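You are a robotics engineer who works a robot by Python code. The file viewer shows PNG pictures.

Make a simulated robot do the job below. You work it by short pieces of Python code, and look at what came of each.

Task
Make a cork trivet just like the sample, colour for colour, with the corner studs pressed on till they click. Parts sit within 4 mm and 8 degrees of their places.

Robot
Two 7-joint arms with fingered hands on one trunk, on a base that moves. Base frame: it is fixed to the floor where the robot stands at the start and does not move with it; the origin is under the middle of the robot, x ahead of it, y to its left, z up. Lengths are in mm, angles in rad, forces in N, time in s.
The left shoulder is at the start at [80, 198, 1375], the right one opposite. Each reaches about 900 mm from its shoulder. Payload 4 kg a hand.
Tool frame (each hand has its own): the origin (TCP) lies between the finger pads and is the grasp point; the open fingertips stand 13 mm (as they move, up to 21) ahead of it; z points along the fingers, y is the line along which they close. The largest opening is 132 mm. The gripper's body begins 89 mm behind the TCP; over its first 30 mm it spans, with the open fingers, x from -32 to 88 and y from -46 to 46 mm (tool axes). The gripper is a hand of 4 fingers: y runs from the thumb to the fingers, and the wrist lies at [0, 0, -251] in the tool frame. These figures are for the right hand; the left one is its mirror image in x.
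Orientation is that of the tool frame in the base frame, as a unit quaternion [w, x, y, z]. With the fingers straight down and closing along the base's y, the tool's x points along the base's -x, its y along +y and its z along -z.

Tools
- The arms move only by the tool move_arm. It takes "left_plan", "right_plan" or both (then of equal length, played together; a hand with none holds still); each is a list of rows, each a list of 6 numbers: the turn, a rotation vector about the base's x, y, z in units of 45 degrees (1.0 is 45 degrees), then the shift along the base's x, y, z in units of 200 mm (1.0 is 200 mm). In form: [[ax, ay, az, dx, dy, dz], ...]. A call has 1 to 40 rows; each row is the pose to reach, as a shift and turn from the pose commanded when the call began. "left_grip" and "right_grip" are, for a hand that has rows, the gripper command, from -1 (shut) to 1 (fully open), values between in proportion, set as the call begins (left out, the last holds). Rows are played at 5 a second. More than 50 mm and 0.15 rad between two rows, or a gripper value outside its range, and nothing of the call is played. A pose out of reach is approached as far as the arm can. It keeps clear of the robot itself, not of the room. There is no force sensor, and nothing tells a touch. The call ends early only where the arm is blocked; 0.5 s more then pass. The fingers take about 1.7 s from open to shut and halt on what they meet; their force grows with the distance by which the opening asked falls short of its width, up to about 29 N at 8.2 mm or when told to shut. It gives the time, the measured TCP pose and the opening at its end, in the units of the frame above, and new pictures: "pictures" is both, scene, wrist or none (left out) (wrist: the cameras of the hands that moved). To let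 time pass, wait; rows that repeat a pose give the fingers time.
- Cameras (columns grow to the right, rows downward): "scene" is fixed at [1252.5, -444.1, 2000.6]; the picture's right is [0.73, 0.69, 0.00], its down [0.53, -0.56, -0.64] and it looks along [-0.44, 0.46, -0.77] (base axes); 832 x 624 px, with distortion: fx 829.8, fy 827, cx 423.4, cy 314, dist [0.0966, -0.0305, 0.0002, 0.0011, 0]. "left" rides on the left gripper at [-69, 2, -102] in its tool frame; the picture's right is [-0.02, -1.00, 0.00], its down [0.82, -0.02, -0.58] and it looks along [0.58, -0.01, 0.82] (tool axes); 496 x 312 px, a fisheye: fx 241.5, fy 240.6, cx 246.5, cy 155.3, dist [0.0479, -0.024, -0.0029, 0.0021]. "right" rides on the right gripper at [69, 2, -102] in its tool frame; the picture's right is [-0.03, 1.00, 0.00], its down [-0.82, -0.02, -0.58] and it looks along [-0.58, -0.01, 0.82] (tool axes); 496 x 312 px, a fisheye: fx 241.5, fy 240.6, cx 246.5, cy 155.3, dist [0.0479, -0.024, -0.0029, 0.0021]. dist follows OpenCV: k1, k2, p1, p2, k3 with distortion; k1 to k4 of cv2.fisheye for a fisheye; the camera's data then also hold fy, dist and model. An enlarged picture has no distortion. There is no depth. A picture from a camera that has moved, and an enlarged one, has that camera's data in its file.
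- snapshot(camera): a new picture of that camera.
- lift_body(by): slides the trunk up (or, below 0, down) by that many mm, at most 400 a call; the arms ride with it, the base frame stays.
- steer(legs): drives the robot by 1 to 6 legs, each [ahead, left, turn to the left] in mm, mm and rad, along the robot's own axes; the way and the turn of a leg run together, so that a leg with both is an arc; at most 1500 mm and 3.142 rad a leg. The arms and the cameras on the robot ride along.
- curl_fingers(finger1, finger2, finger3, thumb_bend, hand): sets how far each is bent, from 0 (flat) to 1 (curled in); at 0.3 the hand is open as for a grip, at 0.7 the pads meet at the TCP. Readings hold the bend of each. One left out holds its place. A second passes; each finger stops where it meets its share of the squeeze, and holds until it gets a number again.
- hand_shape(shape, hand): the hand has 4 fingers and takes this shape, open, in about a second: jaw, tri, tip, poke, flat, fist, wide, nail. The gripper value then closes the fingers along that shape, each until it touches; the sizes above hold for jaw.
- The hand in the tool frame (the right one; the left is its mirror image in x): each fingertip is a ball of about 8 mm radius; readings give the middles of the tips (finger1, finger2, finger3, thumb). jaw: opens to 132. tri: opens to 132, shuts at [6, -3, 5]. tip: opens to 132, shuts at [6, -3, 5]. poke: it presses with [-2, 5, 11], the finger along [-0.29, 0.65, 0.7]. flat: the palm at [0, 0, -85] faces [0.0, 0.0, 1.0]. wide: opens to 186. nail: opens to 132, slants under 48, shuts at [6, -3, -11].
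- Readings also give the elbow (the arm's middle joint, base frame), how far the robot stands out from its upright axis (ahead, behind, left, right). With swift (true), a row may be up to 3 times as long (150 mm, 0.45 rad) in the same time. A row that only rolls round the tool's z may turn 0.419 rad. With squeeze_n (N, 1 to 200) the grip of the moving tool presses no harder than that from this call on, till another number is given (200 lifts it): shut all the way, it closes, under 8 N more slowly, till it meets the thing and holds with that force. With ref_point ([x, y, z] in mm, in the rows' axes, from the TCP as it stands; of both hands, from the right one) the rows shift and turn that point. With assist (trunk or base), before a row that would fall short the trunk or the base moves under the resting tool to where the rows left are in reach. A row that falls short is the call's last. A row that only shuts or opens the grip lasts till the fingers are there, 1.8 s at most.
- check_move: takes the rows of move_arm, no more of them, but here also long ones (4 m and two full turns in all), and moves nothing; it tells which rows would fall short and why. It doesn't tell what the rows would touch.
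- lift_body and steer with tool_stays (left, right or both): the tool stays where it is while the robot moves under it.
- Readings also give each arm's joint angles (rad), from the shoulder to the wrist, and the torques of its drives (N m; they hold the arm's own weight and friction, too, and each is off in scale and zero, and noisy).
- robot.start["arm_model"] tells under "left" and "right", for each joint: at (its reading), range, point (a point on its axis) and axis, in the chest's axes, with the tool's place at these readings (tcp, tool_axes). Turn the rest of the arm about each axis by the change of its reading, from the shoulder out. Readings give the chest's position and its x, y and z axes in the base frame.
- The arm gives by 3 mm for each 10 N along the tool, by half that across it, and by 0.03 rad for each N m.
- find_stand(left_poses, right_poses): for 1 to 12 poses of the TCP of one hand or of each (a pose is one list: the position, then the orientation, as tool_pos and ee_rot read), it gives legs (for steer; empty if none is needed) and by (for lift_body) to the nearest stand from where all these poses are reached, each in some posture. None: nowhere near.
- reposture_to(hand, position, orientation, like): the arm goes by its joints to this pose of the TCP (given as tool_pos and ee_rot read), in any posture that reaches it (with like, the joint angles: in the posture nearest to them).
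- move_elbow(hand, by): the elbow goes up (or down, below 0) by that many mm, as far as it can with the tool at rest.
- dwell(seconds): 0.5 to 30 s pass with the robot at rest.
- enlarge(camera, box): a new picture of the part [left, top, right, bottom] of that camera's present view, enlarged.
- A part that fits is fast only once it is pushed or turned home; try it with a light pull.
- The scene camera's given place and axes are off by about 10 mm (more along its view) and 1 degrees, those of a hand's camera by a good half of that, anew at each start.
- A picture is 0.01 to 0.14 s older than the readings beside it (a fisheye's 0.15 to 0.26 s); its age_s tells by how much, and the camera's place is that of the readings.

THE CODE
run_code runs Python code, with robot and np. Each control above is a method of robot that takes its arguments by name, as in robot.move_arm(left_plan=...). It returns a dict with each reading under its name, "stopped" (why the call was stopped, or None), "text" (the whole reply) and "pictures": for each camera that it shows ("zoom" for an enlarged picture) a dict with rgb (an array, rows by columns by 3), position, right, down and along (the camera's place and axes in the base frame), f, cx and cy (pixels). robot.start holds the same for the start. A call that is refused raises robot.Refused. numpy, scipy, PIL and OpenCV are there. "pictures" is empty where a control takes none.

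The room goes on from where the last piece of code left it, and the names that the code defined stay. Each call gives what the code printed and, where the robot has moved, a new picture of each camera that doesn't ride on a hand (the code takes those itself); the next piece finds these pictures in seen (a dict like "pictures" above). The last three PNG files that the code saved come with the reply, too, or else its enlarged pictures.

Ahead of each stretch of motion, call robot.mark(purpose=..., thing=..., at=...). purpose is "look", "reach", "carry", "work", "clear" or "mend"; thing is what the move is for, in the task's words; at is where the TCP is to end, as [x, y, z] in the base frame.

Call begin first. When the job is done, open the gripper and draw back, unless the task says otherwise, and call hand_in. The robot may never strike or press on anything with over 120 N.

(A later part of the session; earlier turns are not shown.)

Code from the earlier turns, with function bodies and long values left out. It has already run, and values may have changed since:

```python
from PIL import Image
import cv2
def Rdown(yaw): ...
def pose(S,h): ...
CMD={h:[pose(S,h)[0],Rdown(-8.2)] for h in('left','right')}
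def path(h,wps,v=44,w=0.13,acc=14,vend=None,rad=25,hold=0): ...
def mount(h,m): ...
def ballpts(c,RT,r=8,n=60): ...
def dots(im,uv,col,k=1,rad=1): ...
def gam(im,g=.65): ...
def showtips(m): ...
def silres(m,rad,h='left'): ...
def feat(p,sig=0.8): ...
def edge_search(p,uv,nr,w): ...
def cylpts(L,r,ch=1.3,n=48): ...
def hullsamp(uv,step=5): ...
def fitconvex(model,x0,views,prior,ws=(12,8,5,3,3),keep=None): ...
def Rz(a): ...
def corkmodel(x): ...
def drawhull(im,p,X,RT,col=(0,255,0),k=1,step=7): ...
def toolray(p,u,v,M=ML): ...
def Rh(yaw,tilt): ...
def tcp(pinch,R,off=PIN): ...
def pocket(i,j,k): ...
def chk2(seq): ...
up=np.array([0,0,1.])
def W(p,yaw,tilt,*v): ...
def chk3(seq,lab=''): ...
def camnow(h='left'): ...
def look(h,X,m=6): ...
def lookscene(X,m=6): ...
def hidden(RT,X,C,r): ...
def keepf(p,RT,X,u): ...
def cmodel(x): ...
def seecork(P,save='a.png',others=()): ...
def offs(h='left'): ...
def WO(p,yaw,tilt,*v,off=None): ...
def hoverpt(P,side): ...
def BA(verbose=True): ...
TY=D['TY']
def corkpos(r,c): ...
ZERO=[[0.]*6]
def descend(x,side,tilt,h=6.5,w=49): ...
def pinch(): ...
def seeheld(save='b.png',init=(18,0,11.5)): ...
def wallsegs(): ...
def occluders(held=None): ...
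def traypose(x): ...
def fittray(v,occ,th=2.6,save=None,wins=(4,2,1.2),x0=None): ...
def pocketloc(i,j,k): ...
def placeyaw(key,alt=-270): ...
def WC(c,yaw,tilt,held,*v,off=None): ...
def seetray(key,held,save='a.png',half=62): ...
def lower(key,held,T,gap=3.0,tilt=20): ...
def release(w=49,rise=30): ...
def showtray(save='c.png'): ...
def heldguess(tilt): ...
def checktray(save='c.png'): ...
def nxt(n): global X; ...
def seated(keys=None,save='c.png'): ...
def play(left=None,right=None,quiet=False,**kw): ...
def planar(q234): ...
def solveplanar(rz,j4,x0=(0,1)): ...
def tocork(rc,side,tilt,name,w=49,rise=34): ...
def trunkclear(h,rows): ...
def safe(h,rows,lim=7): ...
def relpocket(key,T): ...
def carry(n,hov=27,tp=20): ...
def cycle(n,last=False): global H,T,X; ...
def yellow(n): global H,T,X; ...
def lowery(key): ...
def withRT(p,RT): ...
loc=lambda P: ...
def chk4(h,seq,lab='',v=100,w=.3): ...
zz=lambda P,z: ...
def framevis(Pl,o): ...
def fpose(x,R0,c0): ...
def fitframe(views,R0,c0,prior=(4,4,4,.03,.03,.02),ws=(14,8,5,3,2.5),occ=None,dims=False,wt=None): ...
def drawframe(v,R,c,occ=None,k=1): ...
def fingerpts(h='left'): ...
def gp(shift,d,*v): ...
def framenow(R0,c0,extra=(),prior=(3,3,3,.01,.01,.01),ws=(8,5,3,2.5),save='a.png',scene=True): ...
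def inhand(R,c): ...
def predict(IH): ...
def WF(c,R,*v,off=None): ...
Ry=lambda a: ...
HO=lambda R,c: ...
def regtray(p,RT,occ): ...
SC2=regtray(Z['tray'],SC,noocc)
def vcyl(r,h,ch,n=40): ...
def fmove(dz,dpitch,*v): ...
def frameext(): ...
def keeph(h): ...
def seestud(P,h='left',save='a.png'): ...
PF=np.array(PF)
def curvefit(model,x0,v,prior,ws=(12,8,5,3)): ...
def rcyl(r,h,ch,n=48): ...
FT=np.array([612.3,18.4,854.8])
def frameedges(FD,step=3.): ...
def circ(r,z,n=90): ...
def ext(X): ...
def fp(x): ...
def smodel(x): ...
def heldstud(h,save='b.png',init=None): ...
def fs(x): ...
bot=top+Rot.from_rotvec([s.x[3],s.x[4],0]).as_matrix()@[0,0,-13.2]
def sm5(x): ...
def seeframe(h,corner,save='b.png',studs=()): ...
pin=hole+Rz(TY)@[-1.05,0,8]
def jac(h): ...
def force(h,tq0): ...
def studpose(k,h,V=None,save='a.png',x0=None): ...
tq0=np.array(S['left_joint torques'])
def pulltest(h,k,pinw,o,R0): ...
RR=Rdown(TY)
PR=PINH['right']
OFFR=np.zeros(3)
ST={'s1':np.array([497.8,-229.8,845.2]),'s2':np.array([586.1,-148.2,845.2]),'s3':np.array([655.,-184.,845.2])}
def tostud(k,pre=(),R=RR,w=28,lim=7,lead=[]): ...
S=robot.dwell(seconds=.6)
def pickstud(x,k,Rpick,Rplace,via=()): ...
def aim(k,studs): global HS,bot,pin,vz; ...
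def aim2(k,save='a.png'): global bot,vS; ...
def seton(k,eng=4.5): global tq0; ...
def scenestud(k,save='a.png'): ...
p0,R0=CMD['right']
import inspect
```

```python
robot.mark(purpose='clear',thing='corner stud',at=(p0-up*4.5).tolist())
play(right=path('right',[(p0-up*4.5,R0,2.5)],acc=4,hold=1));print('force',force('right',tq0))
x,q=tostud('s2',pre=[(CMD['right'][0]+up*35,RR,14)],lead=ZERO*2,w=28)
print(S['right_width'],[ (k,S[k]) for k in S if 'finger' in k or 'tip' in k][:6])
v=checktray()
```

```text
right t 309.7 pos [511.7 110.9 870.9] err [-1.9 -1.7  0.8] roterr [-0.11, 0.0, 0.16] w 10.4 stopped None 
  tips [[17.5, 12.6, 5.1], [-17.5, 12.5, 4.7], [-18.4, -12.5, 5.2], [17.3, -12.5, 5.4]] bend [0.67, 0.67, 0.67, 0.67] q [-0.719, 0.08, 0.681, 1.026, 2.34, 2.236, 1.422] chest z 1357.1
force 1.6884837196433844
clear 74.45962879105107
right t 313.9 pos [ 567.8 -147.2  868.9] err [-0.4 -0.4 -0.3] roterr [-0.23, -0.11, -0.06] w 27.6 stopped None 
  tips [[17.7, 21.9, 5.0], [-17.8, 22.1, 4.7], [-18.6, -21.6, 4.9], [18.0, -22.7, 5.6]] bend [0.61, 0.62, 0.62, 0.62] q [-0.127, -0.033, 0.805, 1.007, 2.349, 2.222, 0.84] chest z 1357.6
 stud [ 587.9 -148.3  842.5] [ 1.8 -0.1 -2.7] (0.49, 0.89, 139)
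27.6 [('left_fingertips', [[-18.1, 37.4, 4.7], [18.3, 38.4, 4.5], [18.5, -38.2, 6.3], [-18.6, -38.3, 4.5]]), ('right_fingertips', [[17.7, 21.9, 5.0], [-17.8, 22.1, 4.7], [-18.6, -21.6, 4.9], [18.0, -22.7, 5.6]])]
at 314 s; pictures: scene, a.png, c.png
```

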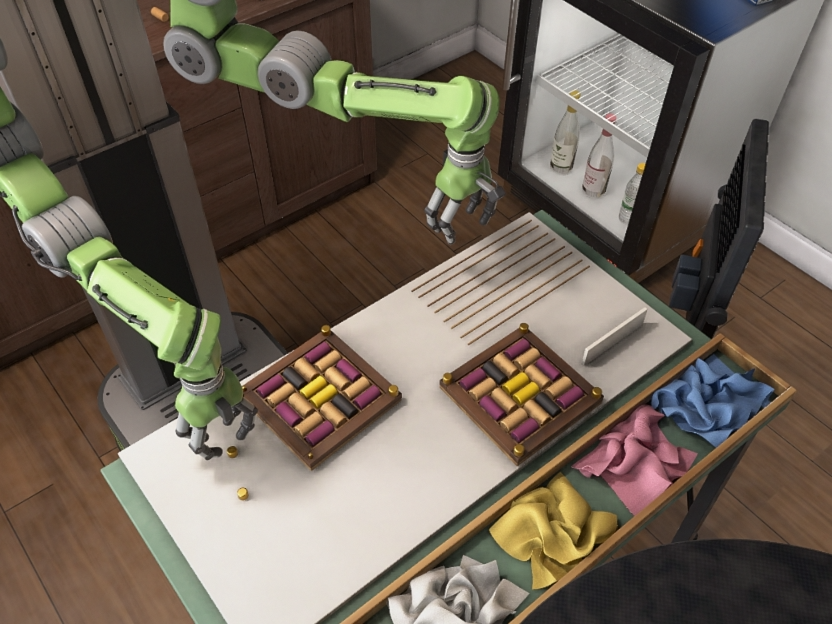

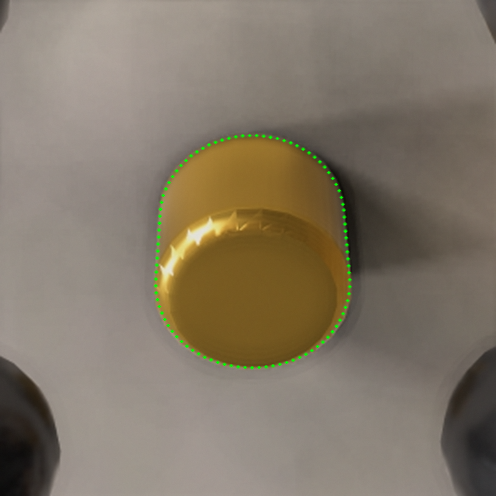

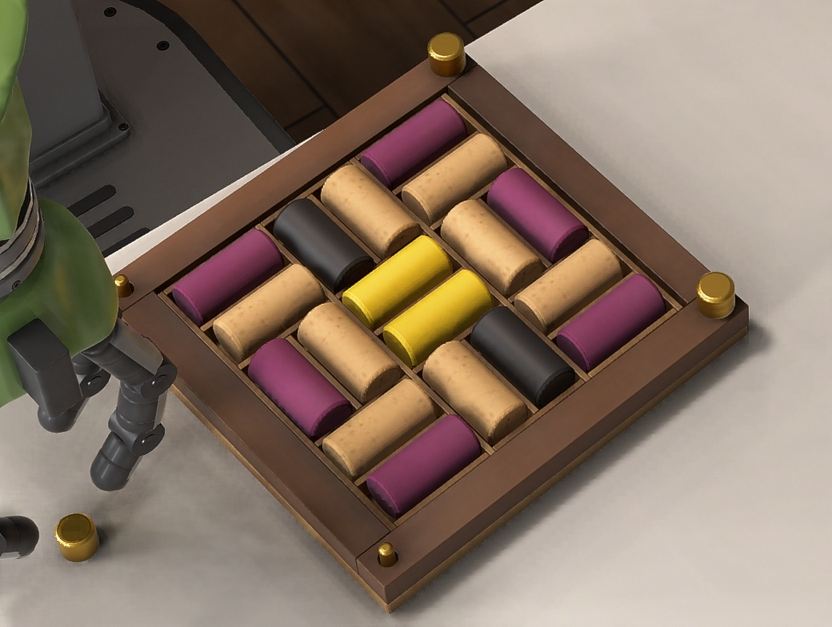

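```python
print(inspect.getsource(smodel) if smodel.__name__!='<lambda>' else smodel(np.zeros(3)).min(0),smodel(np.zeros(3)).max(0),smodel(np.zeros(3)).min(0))
occ=(np.array([PF[k]+up*1 for k in range(4)]+list(fingerpts('right')[0])),np.array([6,6,13,13]+list(fingerpts('right')[1])))
xf,qf=fitframe([(v[0],SC2)],Rz(TY),FT,prior=(3,3,.05,.0005,.0005,.02),ws=(14,8,5,3,2.5),occ=occ);print(xf.round(3).tolist(),qf)
Rf,cf=fpose(xf,Rz(TY),FT);Image.fromarray(drawframe((v[0],SC2),Rf,cf,occ)).save('c.png')
for k in range(4):
    vk=(lookscene(np.array([PF[k]+[a,b,z] for a in(-14,14) for b in(-14,14) for z in(-12,12)]),1)[0],SC2)
    if k<2: y,q=fitconvex(lambda y:vcyl(2.95,9,1.4)+y,PF[k],[vk],[3,3,.05],ws=(40,25,14,9,6,4),keep=lambda p_,RT,X,u:X[:,2]>PF[k][2]-6.5)
    else: y,q=fitconvex(lambda y:rcyl(8,13.7,1.6)+y,PF[k]+up*5,[vk],[3,3,.05],ws=(40,25,14,9,6,4))
    print(k,(y-PF[k]).round(2).tolist(),q,(HO(Rf,cf)[k]-PF[k]).round(2).tolist())
vs=(lookscene(smodel(x),5)[0],SC2);vw=look('right',smodel(x),12)
print(fitconvex(smodel,ST['s2'],[vs],[3,3,.05],ws=(40,25,14,9,6,4)))
print(fitconvex(smodel,ST['s2'],[vs,vw],[3,3,3],ws=(30,18,10,5,3),keep=keeph('right')))
print(fitconvex(lambda y:rcyl(y[3],y[4],1.6)+y[:3],np.r_[x,8,13.7],[vs,vw],[3,3,3,1,1],ws=(30,18,10,5,3),keep=keeph('right')))
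```

```text
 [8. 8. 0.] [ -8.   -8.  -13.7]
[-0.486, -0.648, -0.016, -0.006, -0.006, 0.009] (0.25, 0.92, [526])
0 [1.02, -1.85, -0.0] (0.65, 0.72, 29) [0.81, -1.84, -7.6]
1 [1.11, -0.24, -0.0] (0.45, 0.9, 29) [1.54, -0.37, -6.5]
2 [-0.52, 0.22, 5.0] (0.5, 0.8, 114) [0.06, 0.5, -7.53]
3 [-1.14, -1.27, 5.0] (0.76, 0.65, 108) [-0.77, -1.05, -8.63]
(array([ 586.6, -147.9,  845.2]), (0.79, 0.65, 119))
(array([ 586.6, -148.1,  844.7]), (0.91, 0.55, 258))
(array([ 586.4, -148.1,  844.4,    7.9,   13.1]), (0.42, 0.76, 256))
at 314 s; pictures: c.png
```

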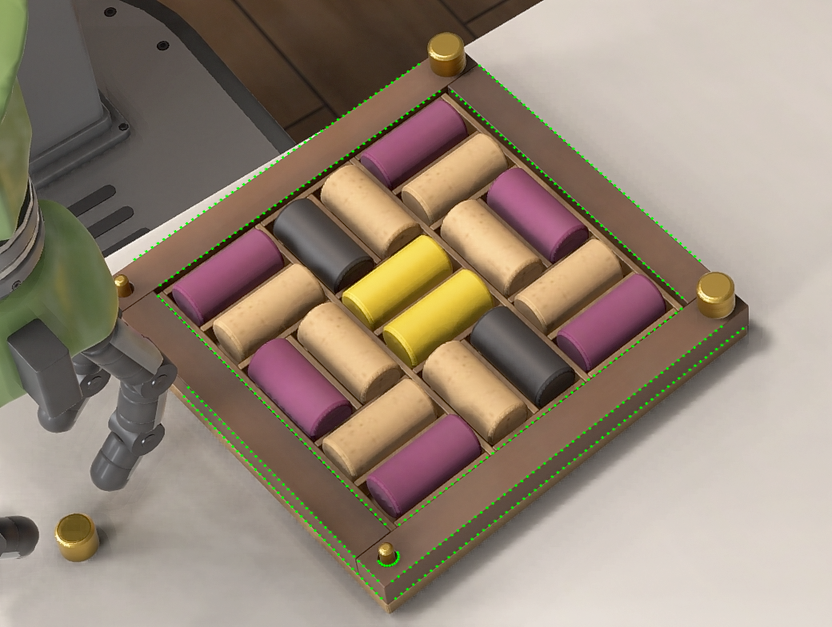

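```python
PF_old=PF.copy();FT_old=FT.copy();TY_old=TY
PF=PF+np.array([[1.0,-1.8,0],[1.1,-.3,0],[-.3,.3,0],[-.7,-1.2,0]]);FT=FT+[.1,-.7,0];TY=TY+.5
x=np.array([586.7,-148.15,844.7])
pickstud(x,0,RR,RR)
aim(0,studs=[2,3])
```

```text
right t 319.2 pos [500.2 -61.9 890.4] err [-0.4  0.2  0.1] roterr [-0.23, 0.01, -0.06] w 9.6 stopped None 
  tips [[18.1, 12.3, 4.9], [-17.8, 14.0, 6.0], [-18.5, -14.0, 5.7], [18.2, -13.8, 4.8]] bend [0.67, 0.66, 0.66, 0.67] q [-0.347, -0.293, 0.939, 1.236, 2.227, 2.402, 0.939] chest z 1357.6
 held stud [-18.6   0.1   3.    0.1   1.6] (0.26, 0.85, 105)
 frame d [ 1.7 -0.7 -1.2] [-0.39, -0.02, -0.21] (0.28, 0.92, [24, 188])
 pin-hole [-0.2 -0.4  7.9] r 3.03 (0.2, 0.93, 15) pin-bottom [  1.5  -0.8 -11.7]
at 319 s; pictures: scene, b.png, c.png, a.png
```

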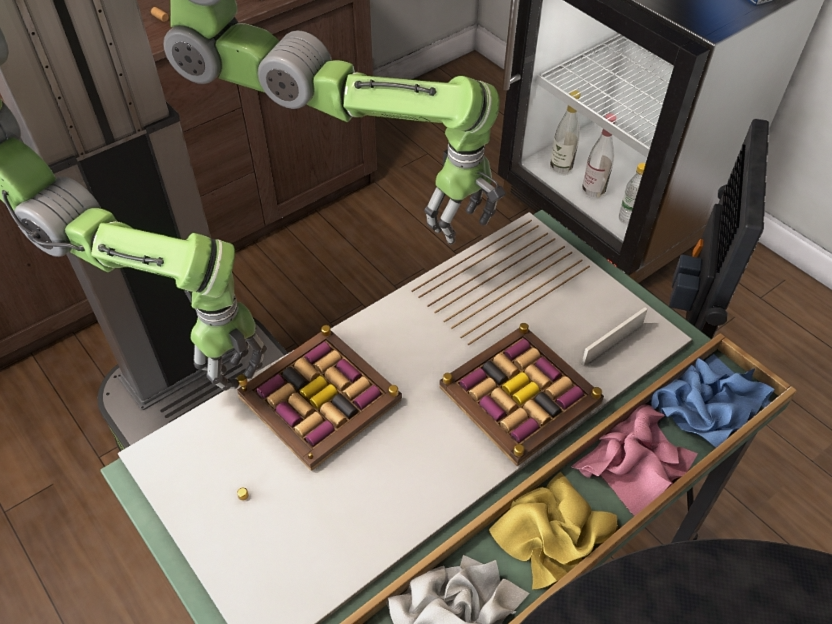

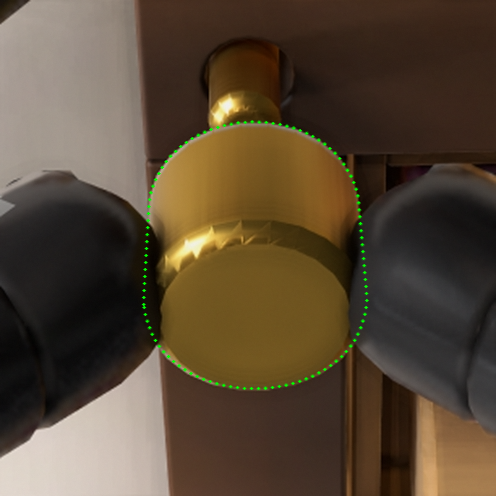

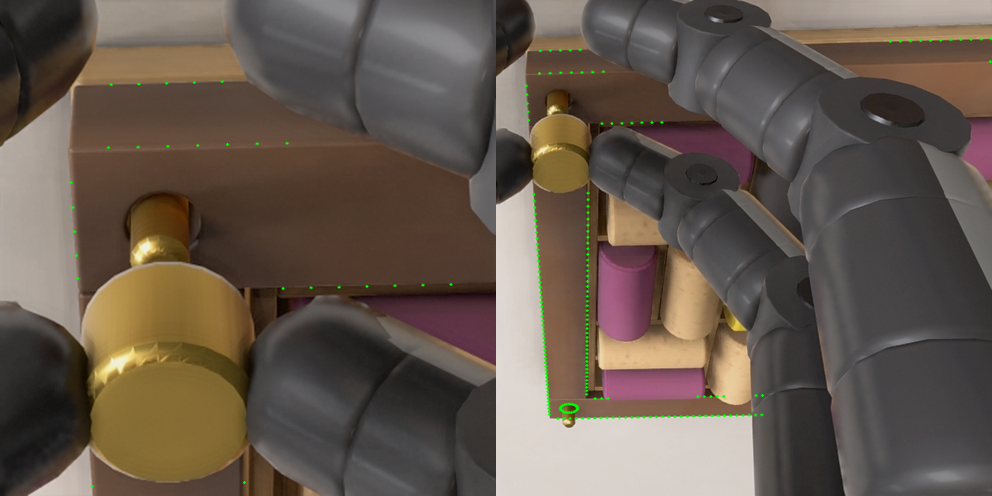

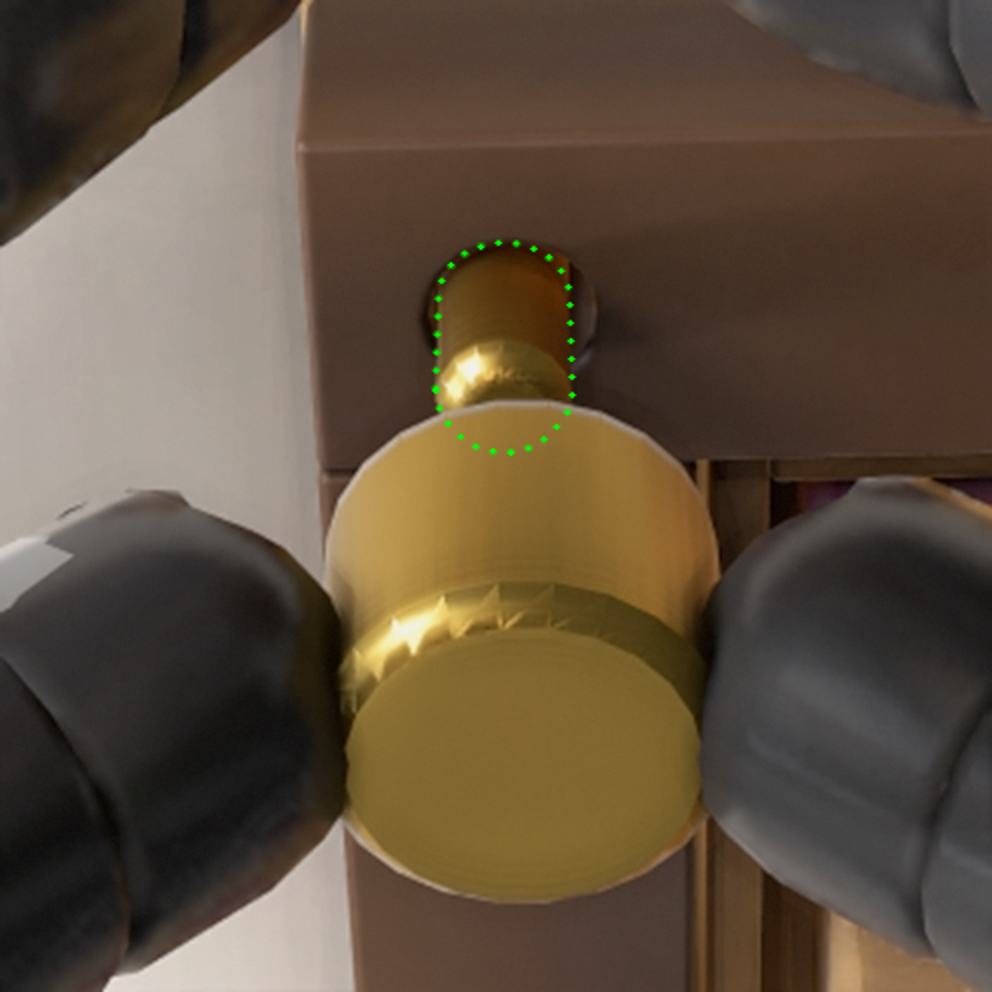

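```python
bot0=bot.copy();aim2(0)
print(pin,bot,bot0,PF[0])
```

```text
pin in scene [ 0.2 -0.2 -0.1] (0.58, 0.79, 29)
 stud top in tool [-19.1  -0.    3.9] [8.04, 13.7] (0.4, 0.81, 159) pin-bottom [  0.9  -0.7 -11.3]
[520.  -64.3 862. ] [519.2 -63.5 873.3] [518.6 -63.4 873.7] [518.5 -63.5 862.4]
at 319 s; pictures: a.png
```

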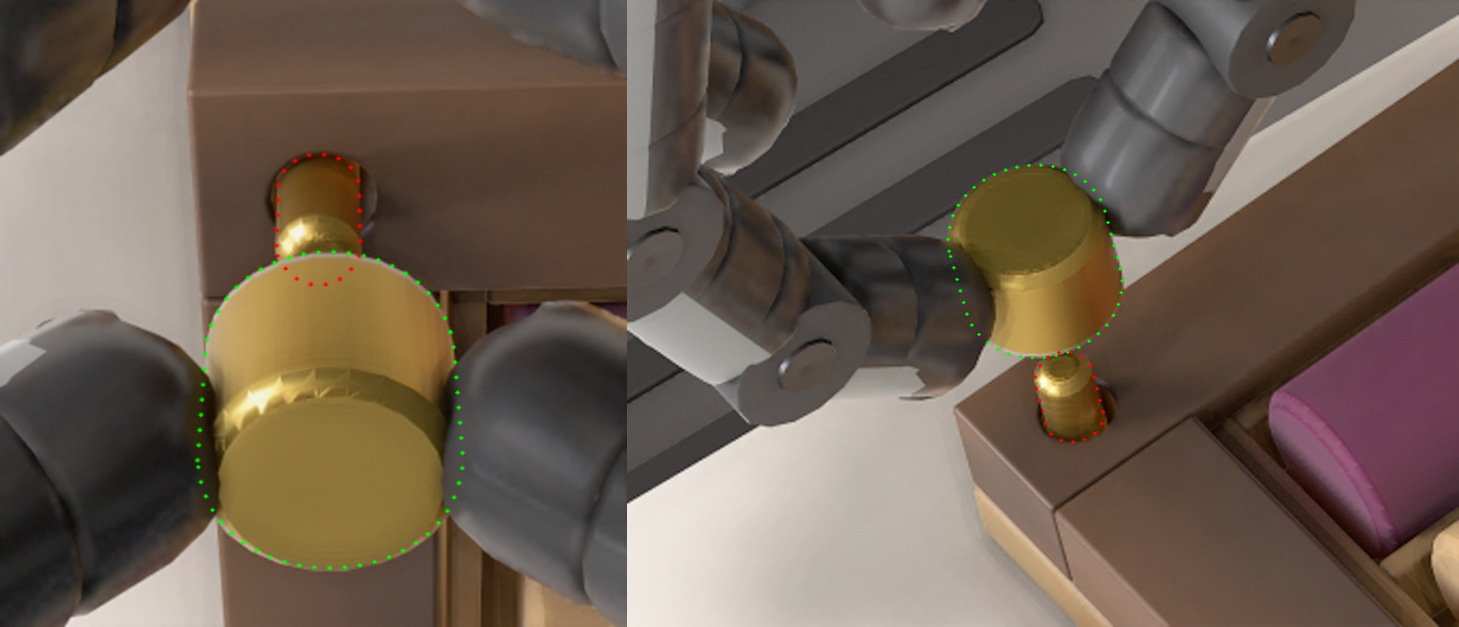

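```python
bot=bot*.7+bot0*.3
seton(0)
xs=scenestud(0,'b.png')
```

```text
right t 321.1 pos [501.6 -63.9 872.9] err [ 0.1 -1.  -1.4] roterr [-0.23, 0.01, -0.06] w 10.0 stopped None 
  tips [[18.1, 12.3, 4.9], [-17.6, 13.6, 5.3], [-17.9, -13.7, 5.0], [18.2, -13.8, 4.8]] bend [0.67, 0.67, 0.67, 0.67] q [-0.344, -0.272, 0.88, 1.239, 2.272, 2.339, 0.979] chest z 1357.6
force -0.021490326355506066
 stud top over frame [ 0.5 -0.7 16.4] (0.22, 0.85, 71)
at 321 s; pictures: scene, a.png, b.png
```

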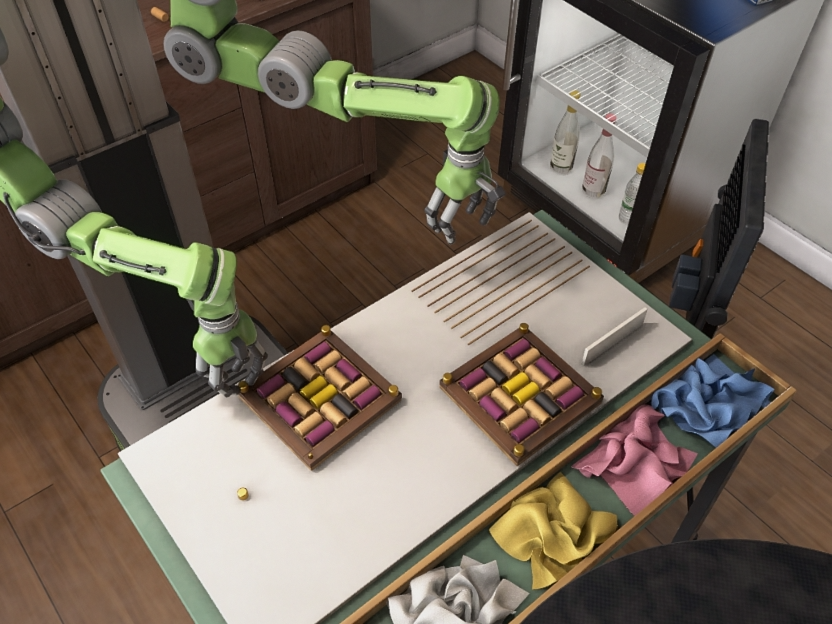

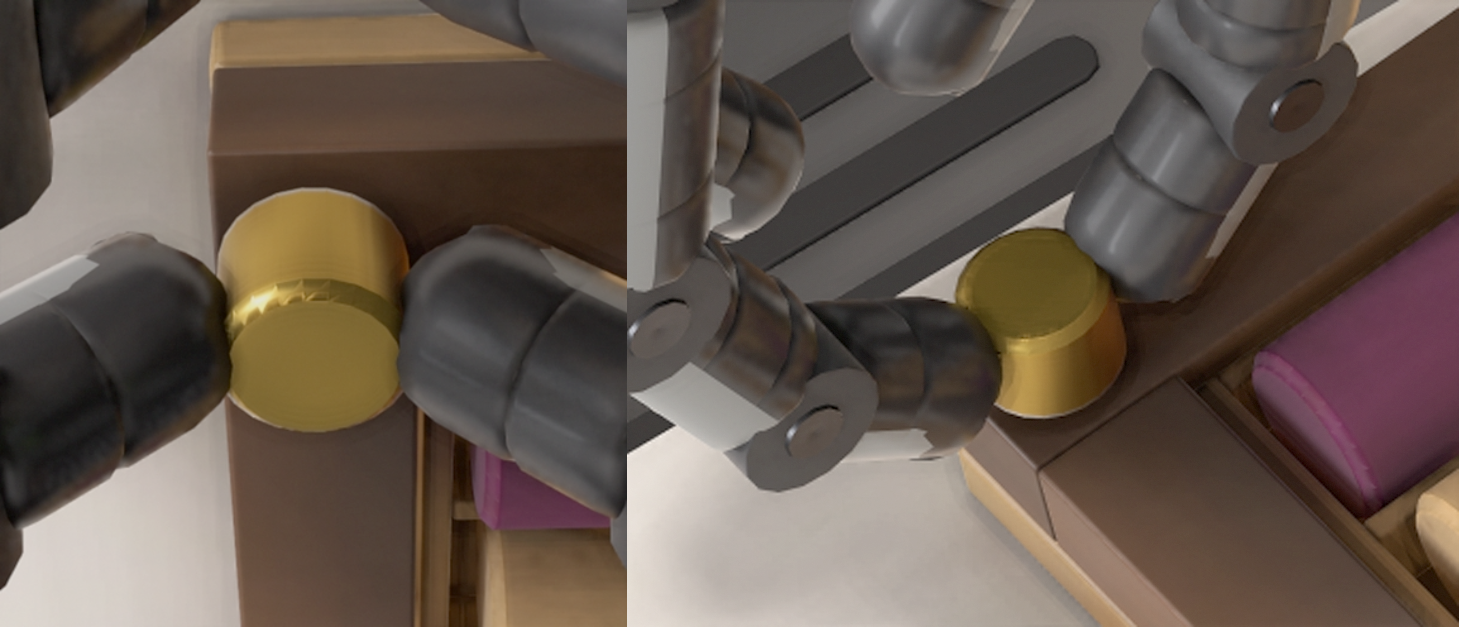

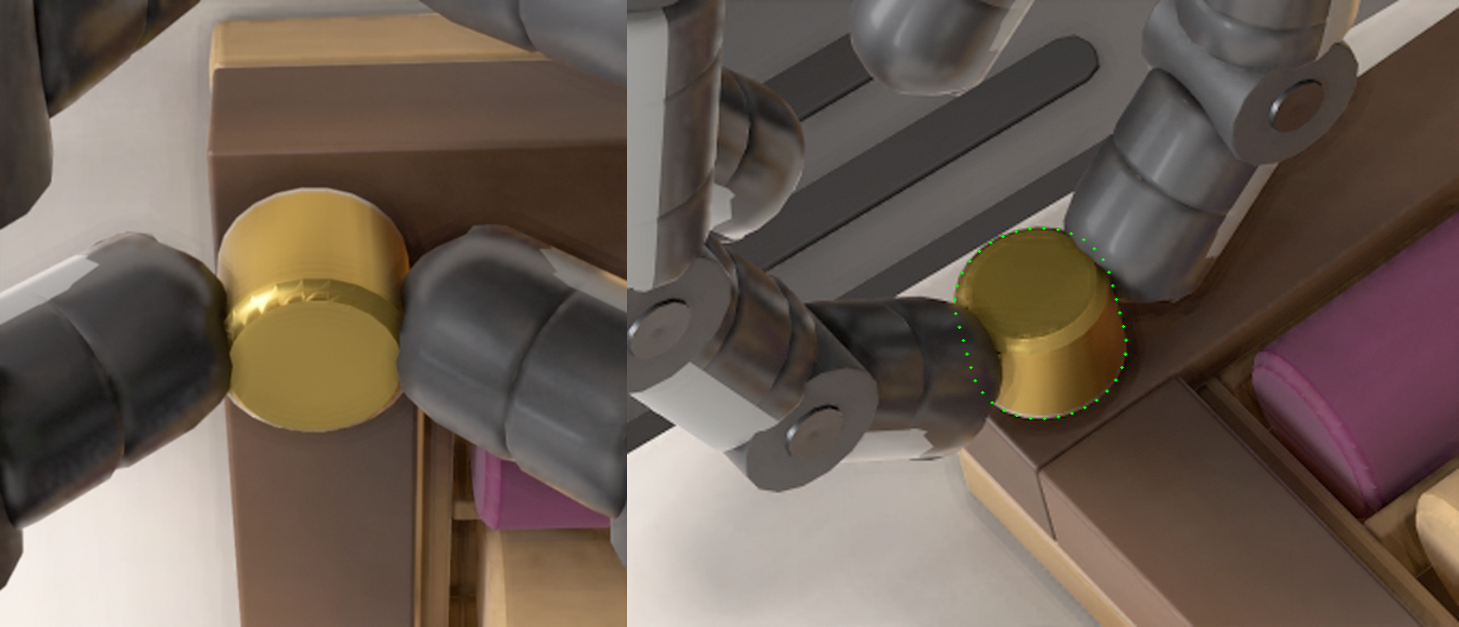

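```python
p0,R0=CMD['right'];p0=p0.copy()
robot.mark(purpose='work',thing='corner stud',at=(p0-up*5).tolist())
play(right=path('right',[(p0-up*11,R0,2.5)],acc=4,hold=2));print('force',force('right',tq0))
xs=scenestud(0,'b.png')
```

```text
right t 322.6 pos [501.2 -62.9 868.3] err [-0.3 -0.   5. ] roterr [-0.02, -0.46, 0.28] w 10.4 stopped None 
  tips [[18.1, 12.3, 4.9], [-17.8, 12.4, 4.3], [-17.9, -13.7, 5.0], [18.2, -13.8, 4.8]] bend [0.67, 0.68, 0.66, 0.67] q [-0.342, -0.264, 0.852, 1.248, 2.299, 2.302, 1.0] chest z 1356.1
force 7.61155290310382
 stud top over frame [ 0.4 -0.3 12.8] (0.18, 0.88, 73)
at 323 s; pictures: scene, b.png
```

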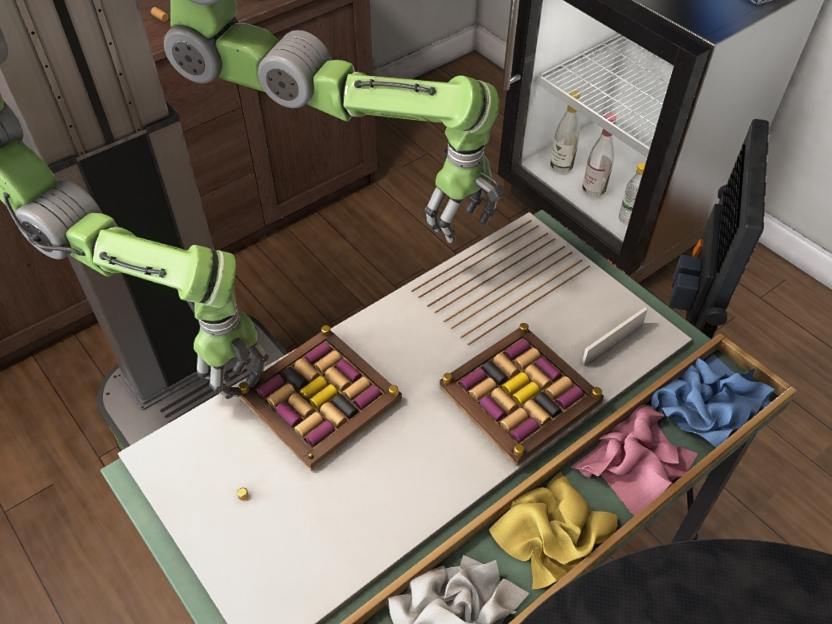

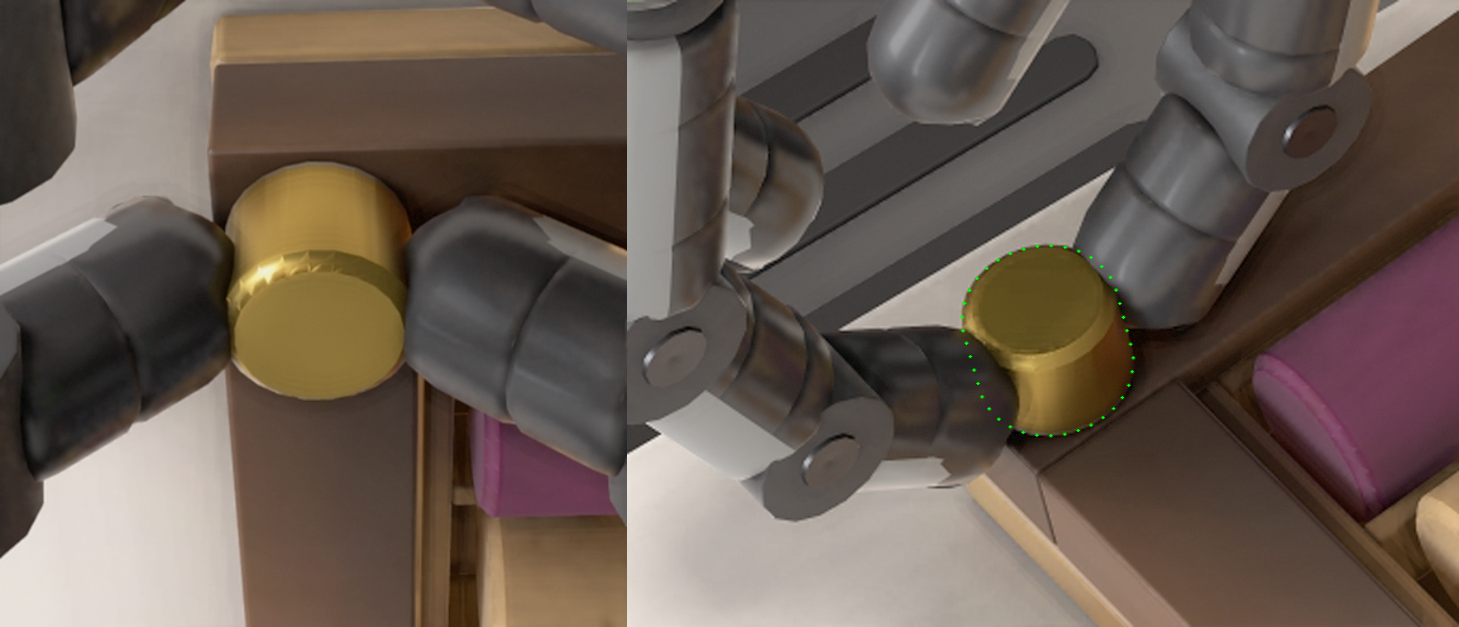

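```python
play(right=path('right',[(p0-up*13.5,R0,2.5)],acc=4,hold=1));print('force',force('right',tq0))
xs=scenestud(0,'a.png')
robot.mark(purpose='work',thing='corner stud',at=(p0-up*3).tolist())
play(right=path('right',[(p0-up*2.0,R0,3)],acc=4,hold=3));print('force',force('right',tq0))
xs2=scenestud(0,'b.png')
```

```text
right t 323.3 pos [501.3 -62.7 868.2] err [-0.2  0.2  7.4] roterr [0.08, -0.81, 0.16] w 10.0 stopped None 
  tips [[18.1, 12.3, 4.9], [-17.4, 11.8, 4.2], [-17.9, -13.7, 5.0], [18.2, -13.8, 4.8]] bend [0.67, 0.68, 0.66, 0.67] q [-0.342, -0.264, 0.848, 1.25, 2.306, 2.297, 1.005] chest z 1357.2
force 11.62844772999601
 stud top over frame [ 0.4 -0.3 12.8] (0.33, 0.81, 72)
right t 325.1 pos [500.  -63.  870.9] err [-1.5 -0.1 -1.4] roterr [-0.12, -0.11, 0.05] w 9.8 stopped None 
  tips [[18.1, 12.3, 4.9], [-17.7, 14.0, 6.9], [-18.5, -12.6, 5.8], [18.2, -13.8, 4.8]] bend [0.67, 0.66, 0.67, 0.67] q [-0.344, -0.281, 0.895, 1.218, 2.288, 2.316, 0.995] chest z 1356.3
force -1.896190614655929
 stud top over frame [ 0.5 -0.4 13.4] (0.37, 0.85, 71)
at 325 s; pictures: scene, a.png, b.png
```

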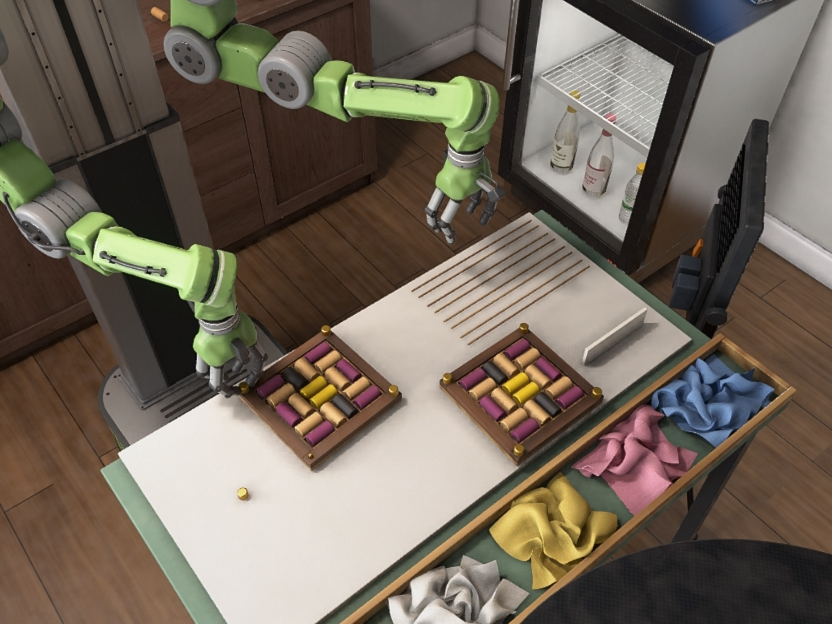

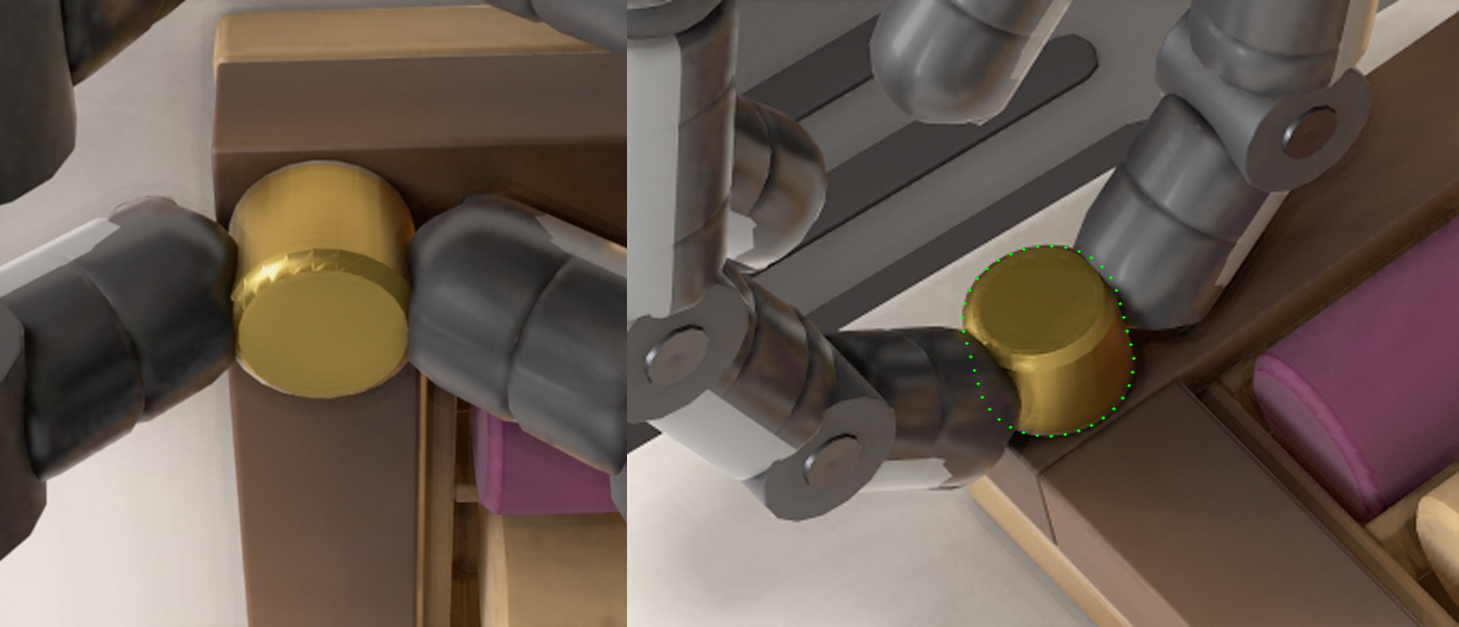

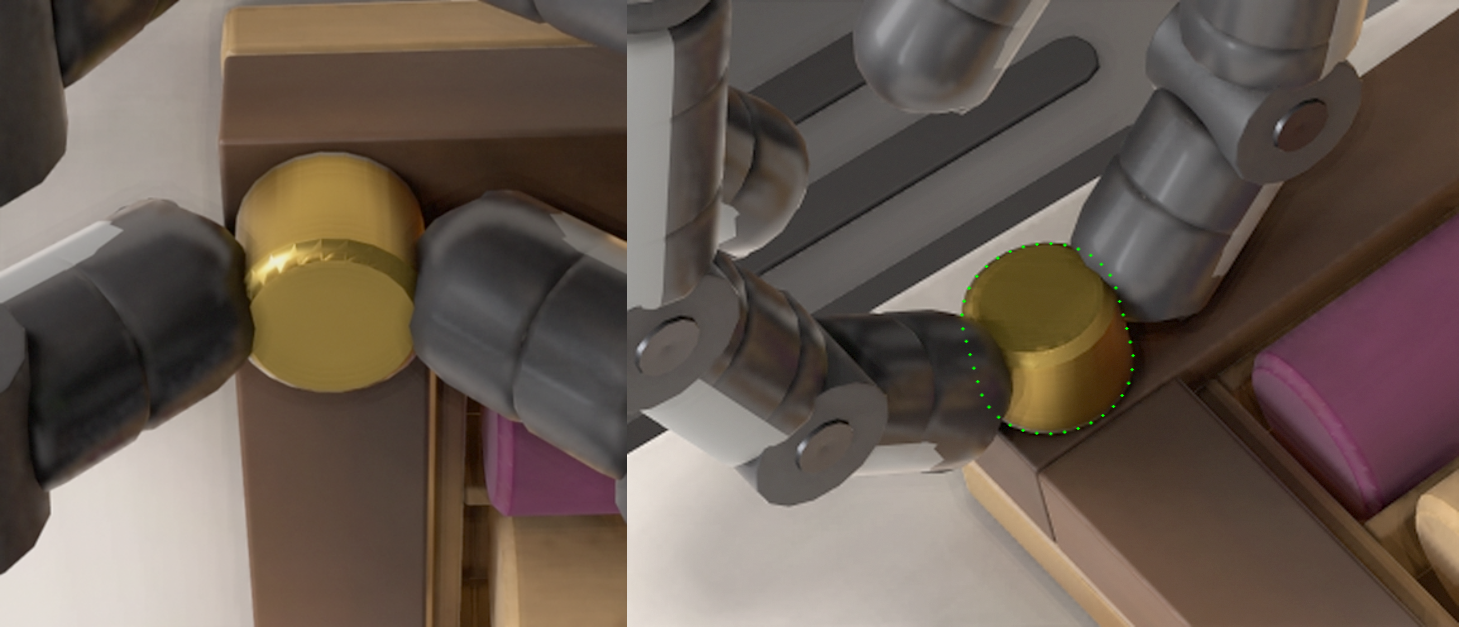

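```python
box0=np.array([PF[0]+[a,b,z] for a in(-16,16) for b in(-16,16) for z in(-24,20)])
A_=lookscene(box0,1)[0]
play(right=path('right',[(p0-up*.3,R0,2)],acc=4,hold=3));print('force',force('right',tq0))
xs2=scenestud(0,'b.png')
B_=lookscene(box0,1)[0]
Image.fromarray(np.hstack([gam(A_['rgb'],.7),gam(B_['rgb'],.7)])).save('a.png')
```

```text
right t 326.0 pos [500.9 -63.1 873.5] err [-0.6 -0.2 -0.5] roterr [-0.11, 0.0, 0.05] w 10.2 stopped None 
  tips [[18.1, 12.3, 4.9], [-18.4, 14.3, 5.4], [-18.5, -12.6, 5.8], [18.2, -13.8, 4.8]] bend [0.67, 0.67, 0.67, 0.67] q [-0.344, -0.281, 0.901, 1.216, 2.285, 2.321, 0.99] chest z 1356.4
force -2.3389984380802145
 stud top over frame [ 0.5 -0.3 14.6] (0.25, 0.93, 71)
at 326 s; pictures: scene, b.png, a.png
```

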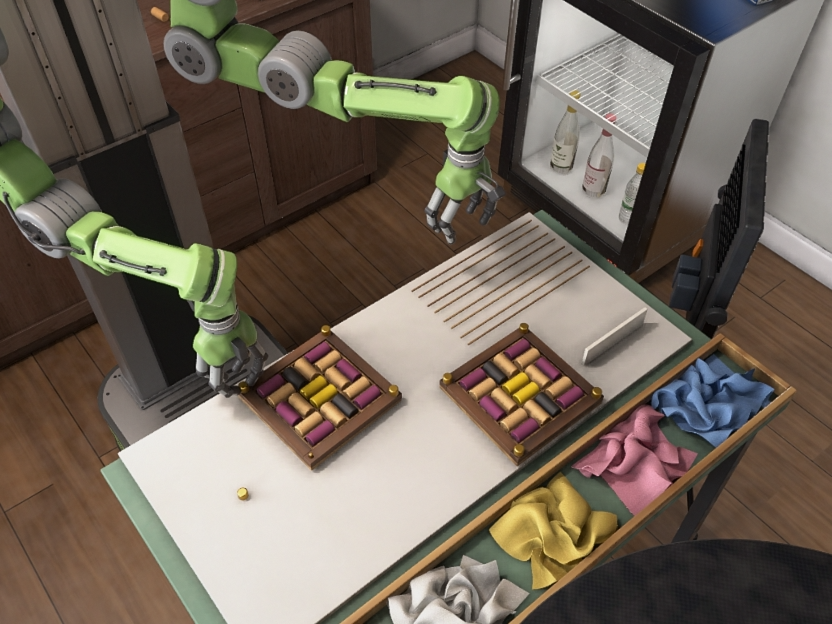

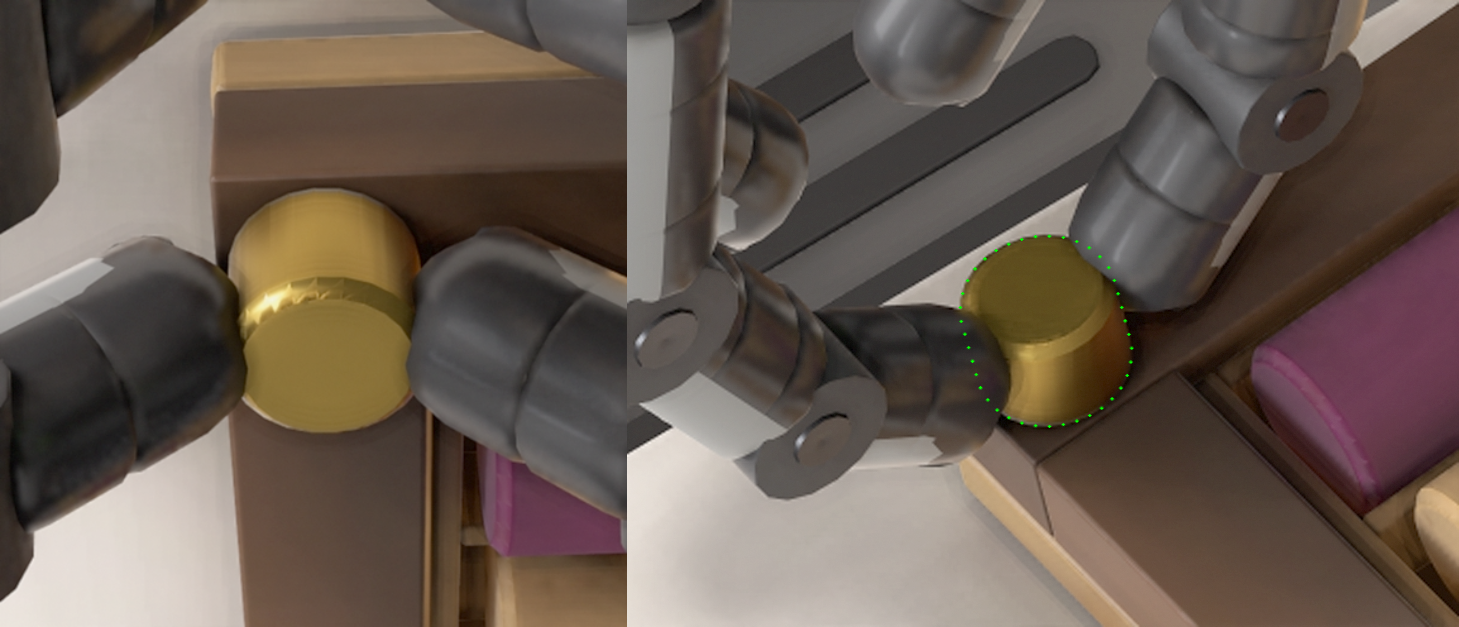

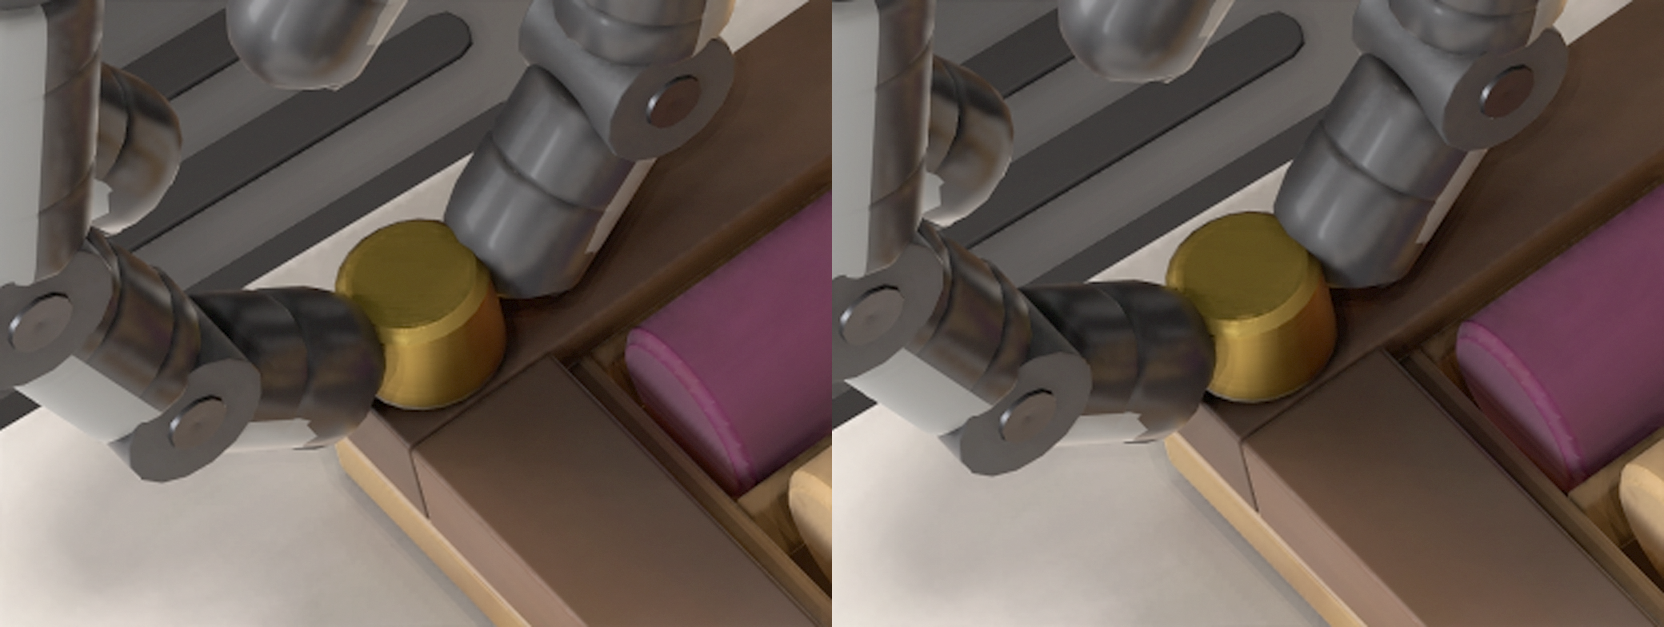

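```python
R55=Rdown(TY+55);R90=Rdown(TY+90)
hp=ST['s3']+up*19
rows=path('right',[(CMD['right'][0]+up*35,RR,14),(hp+up*24-R55@PR+OFFR,R55),(hp-R55@PR+OFFR,R55,10),(hp+up*24-R55@PR+OFFR,R55),(PF[1]+up*37-R90@PR,R90),(PF[1]+up*5-R90@PR,R90)],rad=22)
print(len(rows),trunkclear('right',rows))
print(robot.check_move(right_plan=rows[::2])['text'])
vs=(lookscene(smodel(ST['s3']),8)[0],SC2)
print(fitconvex(smodel,ST['s3'],[vs],[3,3,.05],ws=(40,25,14,9,6,4)))
```

```text
20 58.4844337391845
every row is in reach
right fingertips at the last pose, as now bent (base frame): [[677.0, -111.0, 875.0], [678.0, -75.0, 875.0], [705.0, -77.0, 875.0], [702.0, -113.0, 875.0]]
(array([ 655.7, -183.7,  845.2]), (0.81, 0.61, 122))
at 326 s; pictures: scene, 563_zoom.png
```

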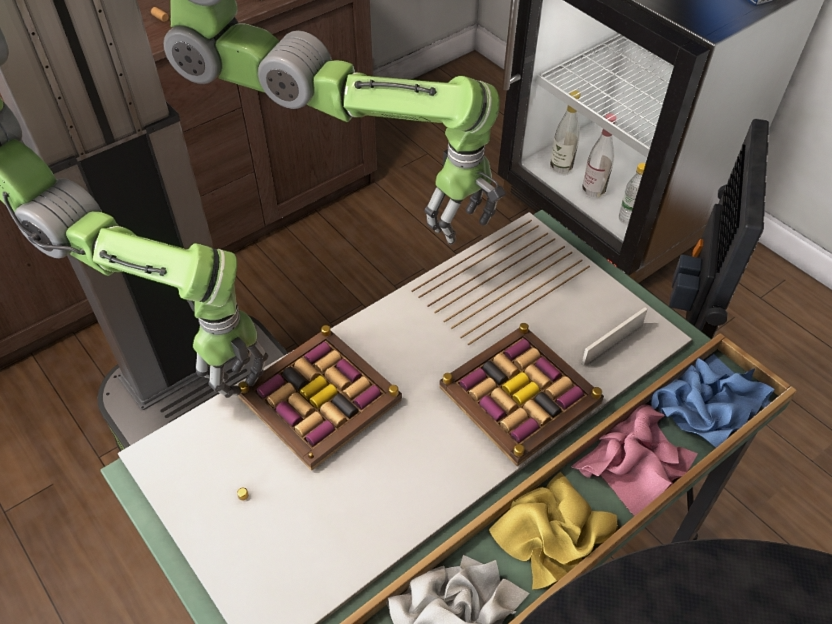

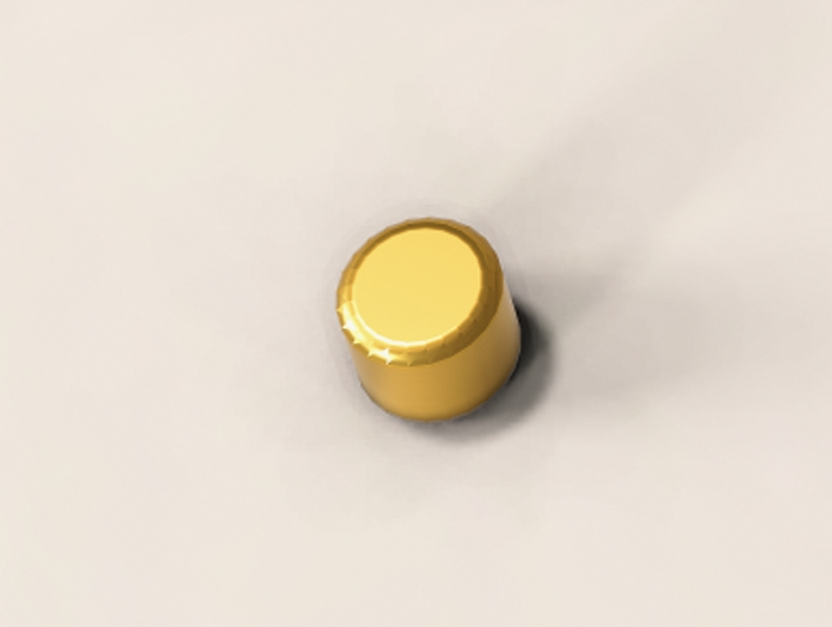

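```python
ST['s3']=np.array([655.7,-183.7,845.2])
robot.mark(purpose='clear',thing='corner stud',at=(p0-up*4.5).tolist())
play(right=path('right',[(p0-up*4.5,R0,2.5)],acc=4,hold=1));print('force',force('right',tq0))
x,q=tostud('s3',pre=[(CMD['right'][0]+up*38,RR,14)],R=R55,lead=ZERO*2,w=28)
vw=look('right',smodel(x),12)
print(fitconvex(lambda y:rcyl(y[3],y[4],1.6)+y[:3],np.r_[x,8,13.7],[vs,vw],[3,3,3,1,1],ws=(30,18,10,5,3),keep=keeph('right')))
v=checktray()
```

```text
right t 327.0 pos [501.6 -62.5 869.5] err [ 0.1  0.4 -0.3] roterr [-0.12, -0.11, 0.05] w 10.1 stopped None 
  tips [[18.1, 12.3, 4.9], [-18.4, 14.3, 5.4], [-18.5, -12.6, 5.8], [18.2, -13.8, 4.8]] bend [0.67, 0.67, 0.67, 0.67] q [-0.344, -0.278, 0.888, 1.22, 2.293, 2.309, 1.0] chest z 1356.4
force 0.9713882980182671
clear 58.69031058415416
right t 331.3 pos [ 643.3 -198.9  868. ] err [-1.1 -1.2 -1.2] roterr [0.25, -0.26, -0.31] w 28.1 stopped None 
  tips [[17.6, 21.9, 4.8], [-17.9, 22.6, 5.3], [-18.2, -21.0, 5.4], [18.2, -21.6, 4.3]] bend [0.62, 0.62, 0.62, 0.61] q [-0.03, 0.325, 0.674, 0.641, 2.484, 2.0, -0.093] chest z 1356.4
 stud [ 656.5 -183.4  841.7] [ 0.8  0.3 -3.5] (0.45, 0.89, 139)
(array([ 655.5, -184.6,  843.9,    7.9,   13.2]), (0.46, 0.83, 184))
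at 331 s; pictures: scene, a.png, c.png
```

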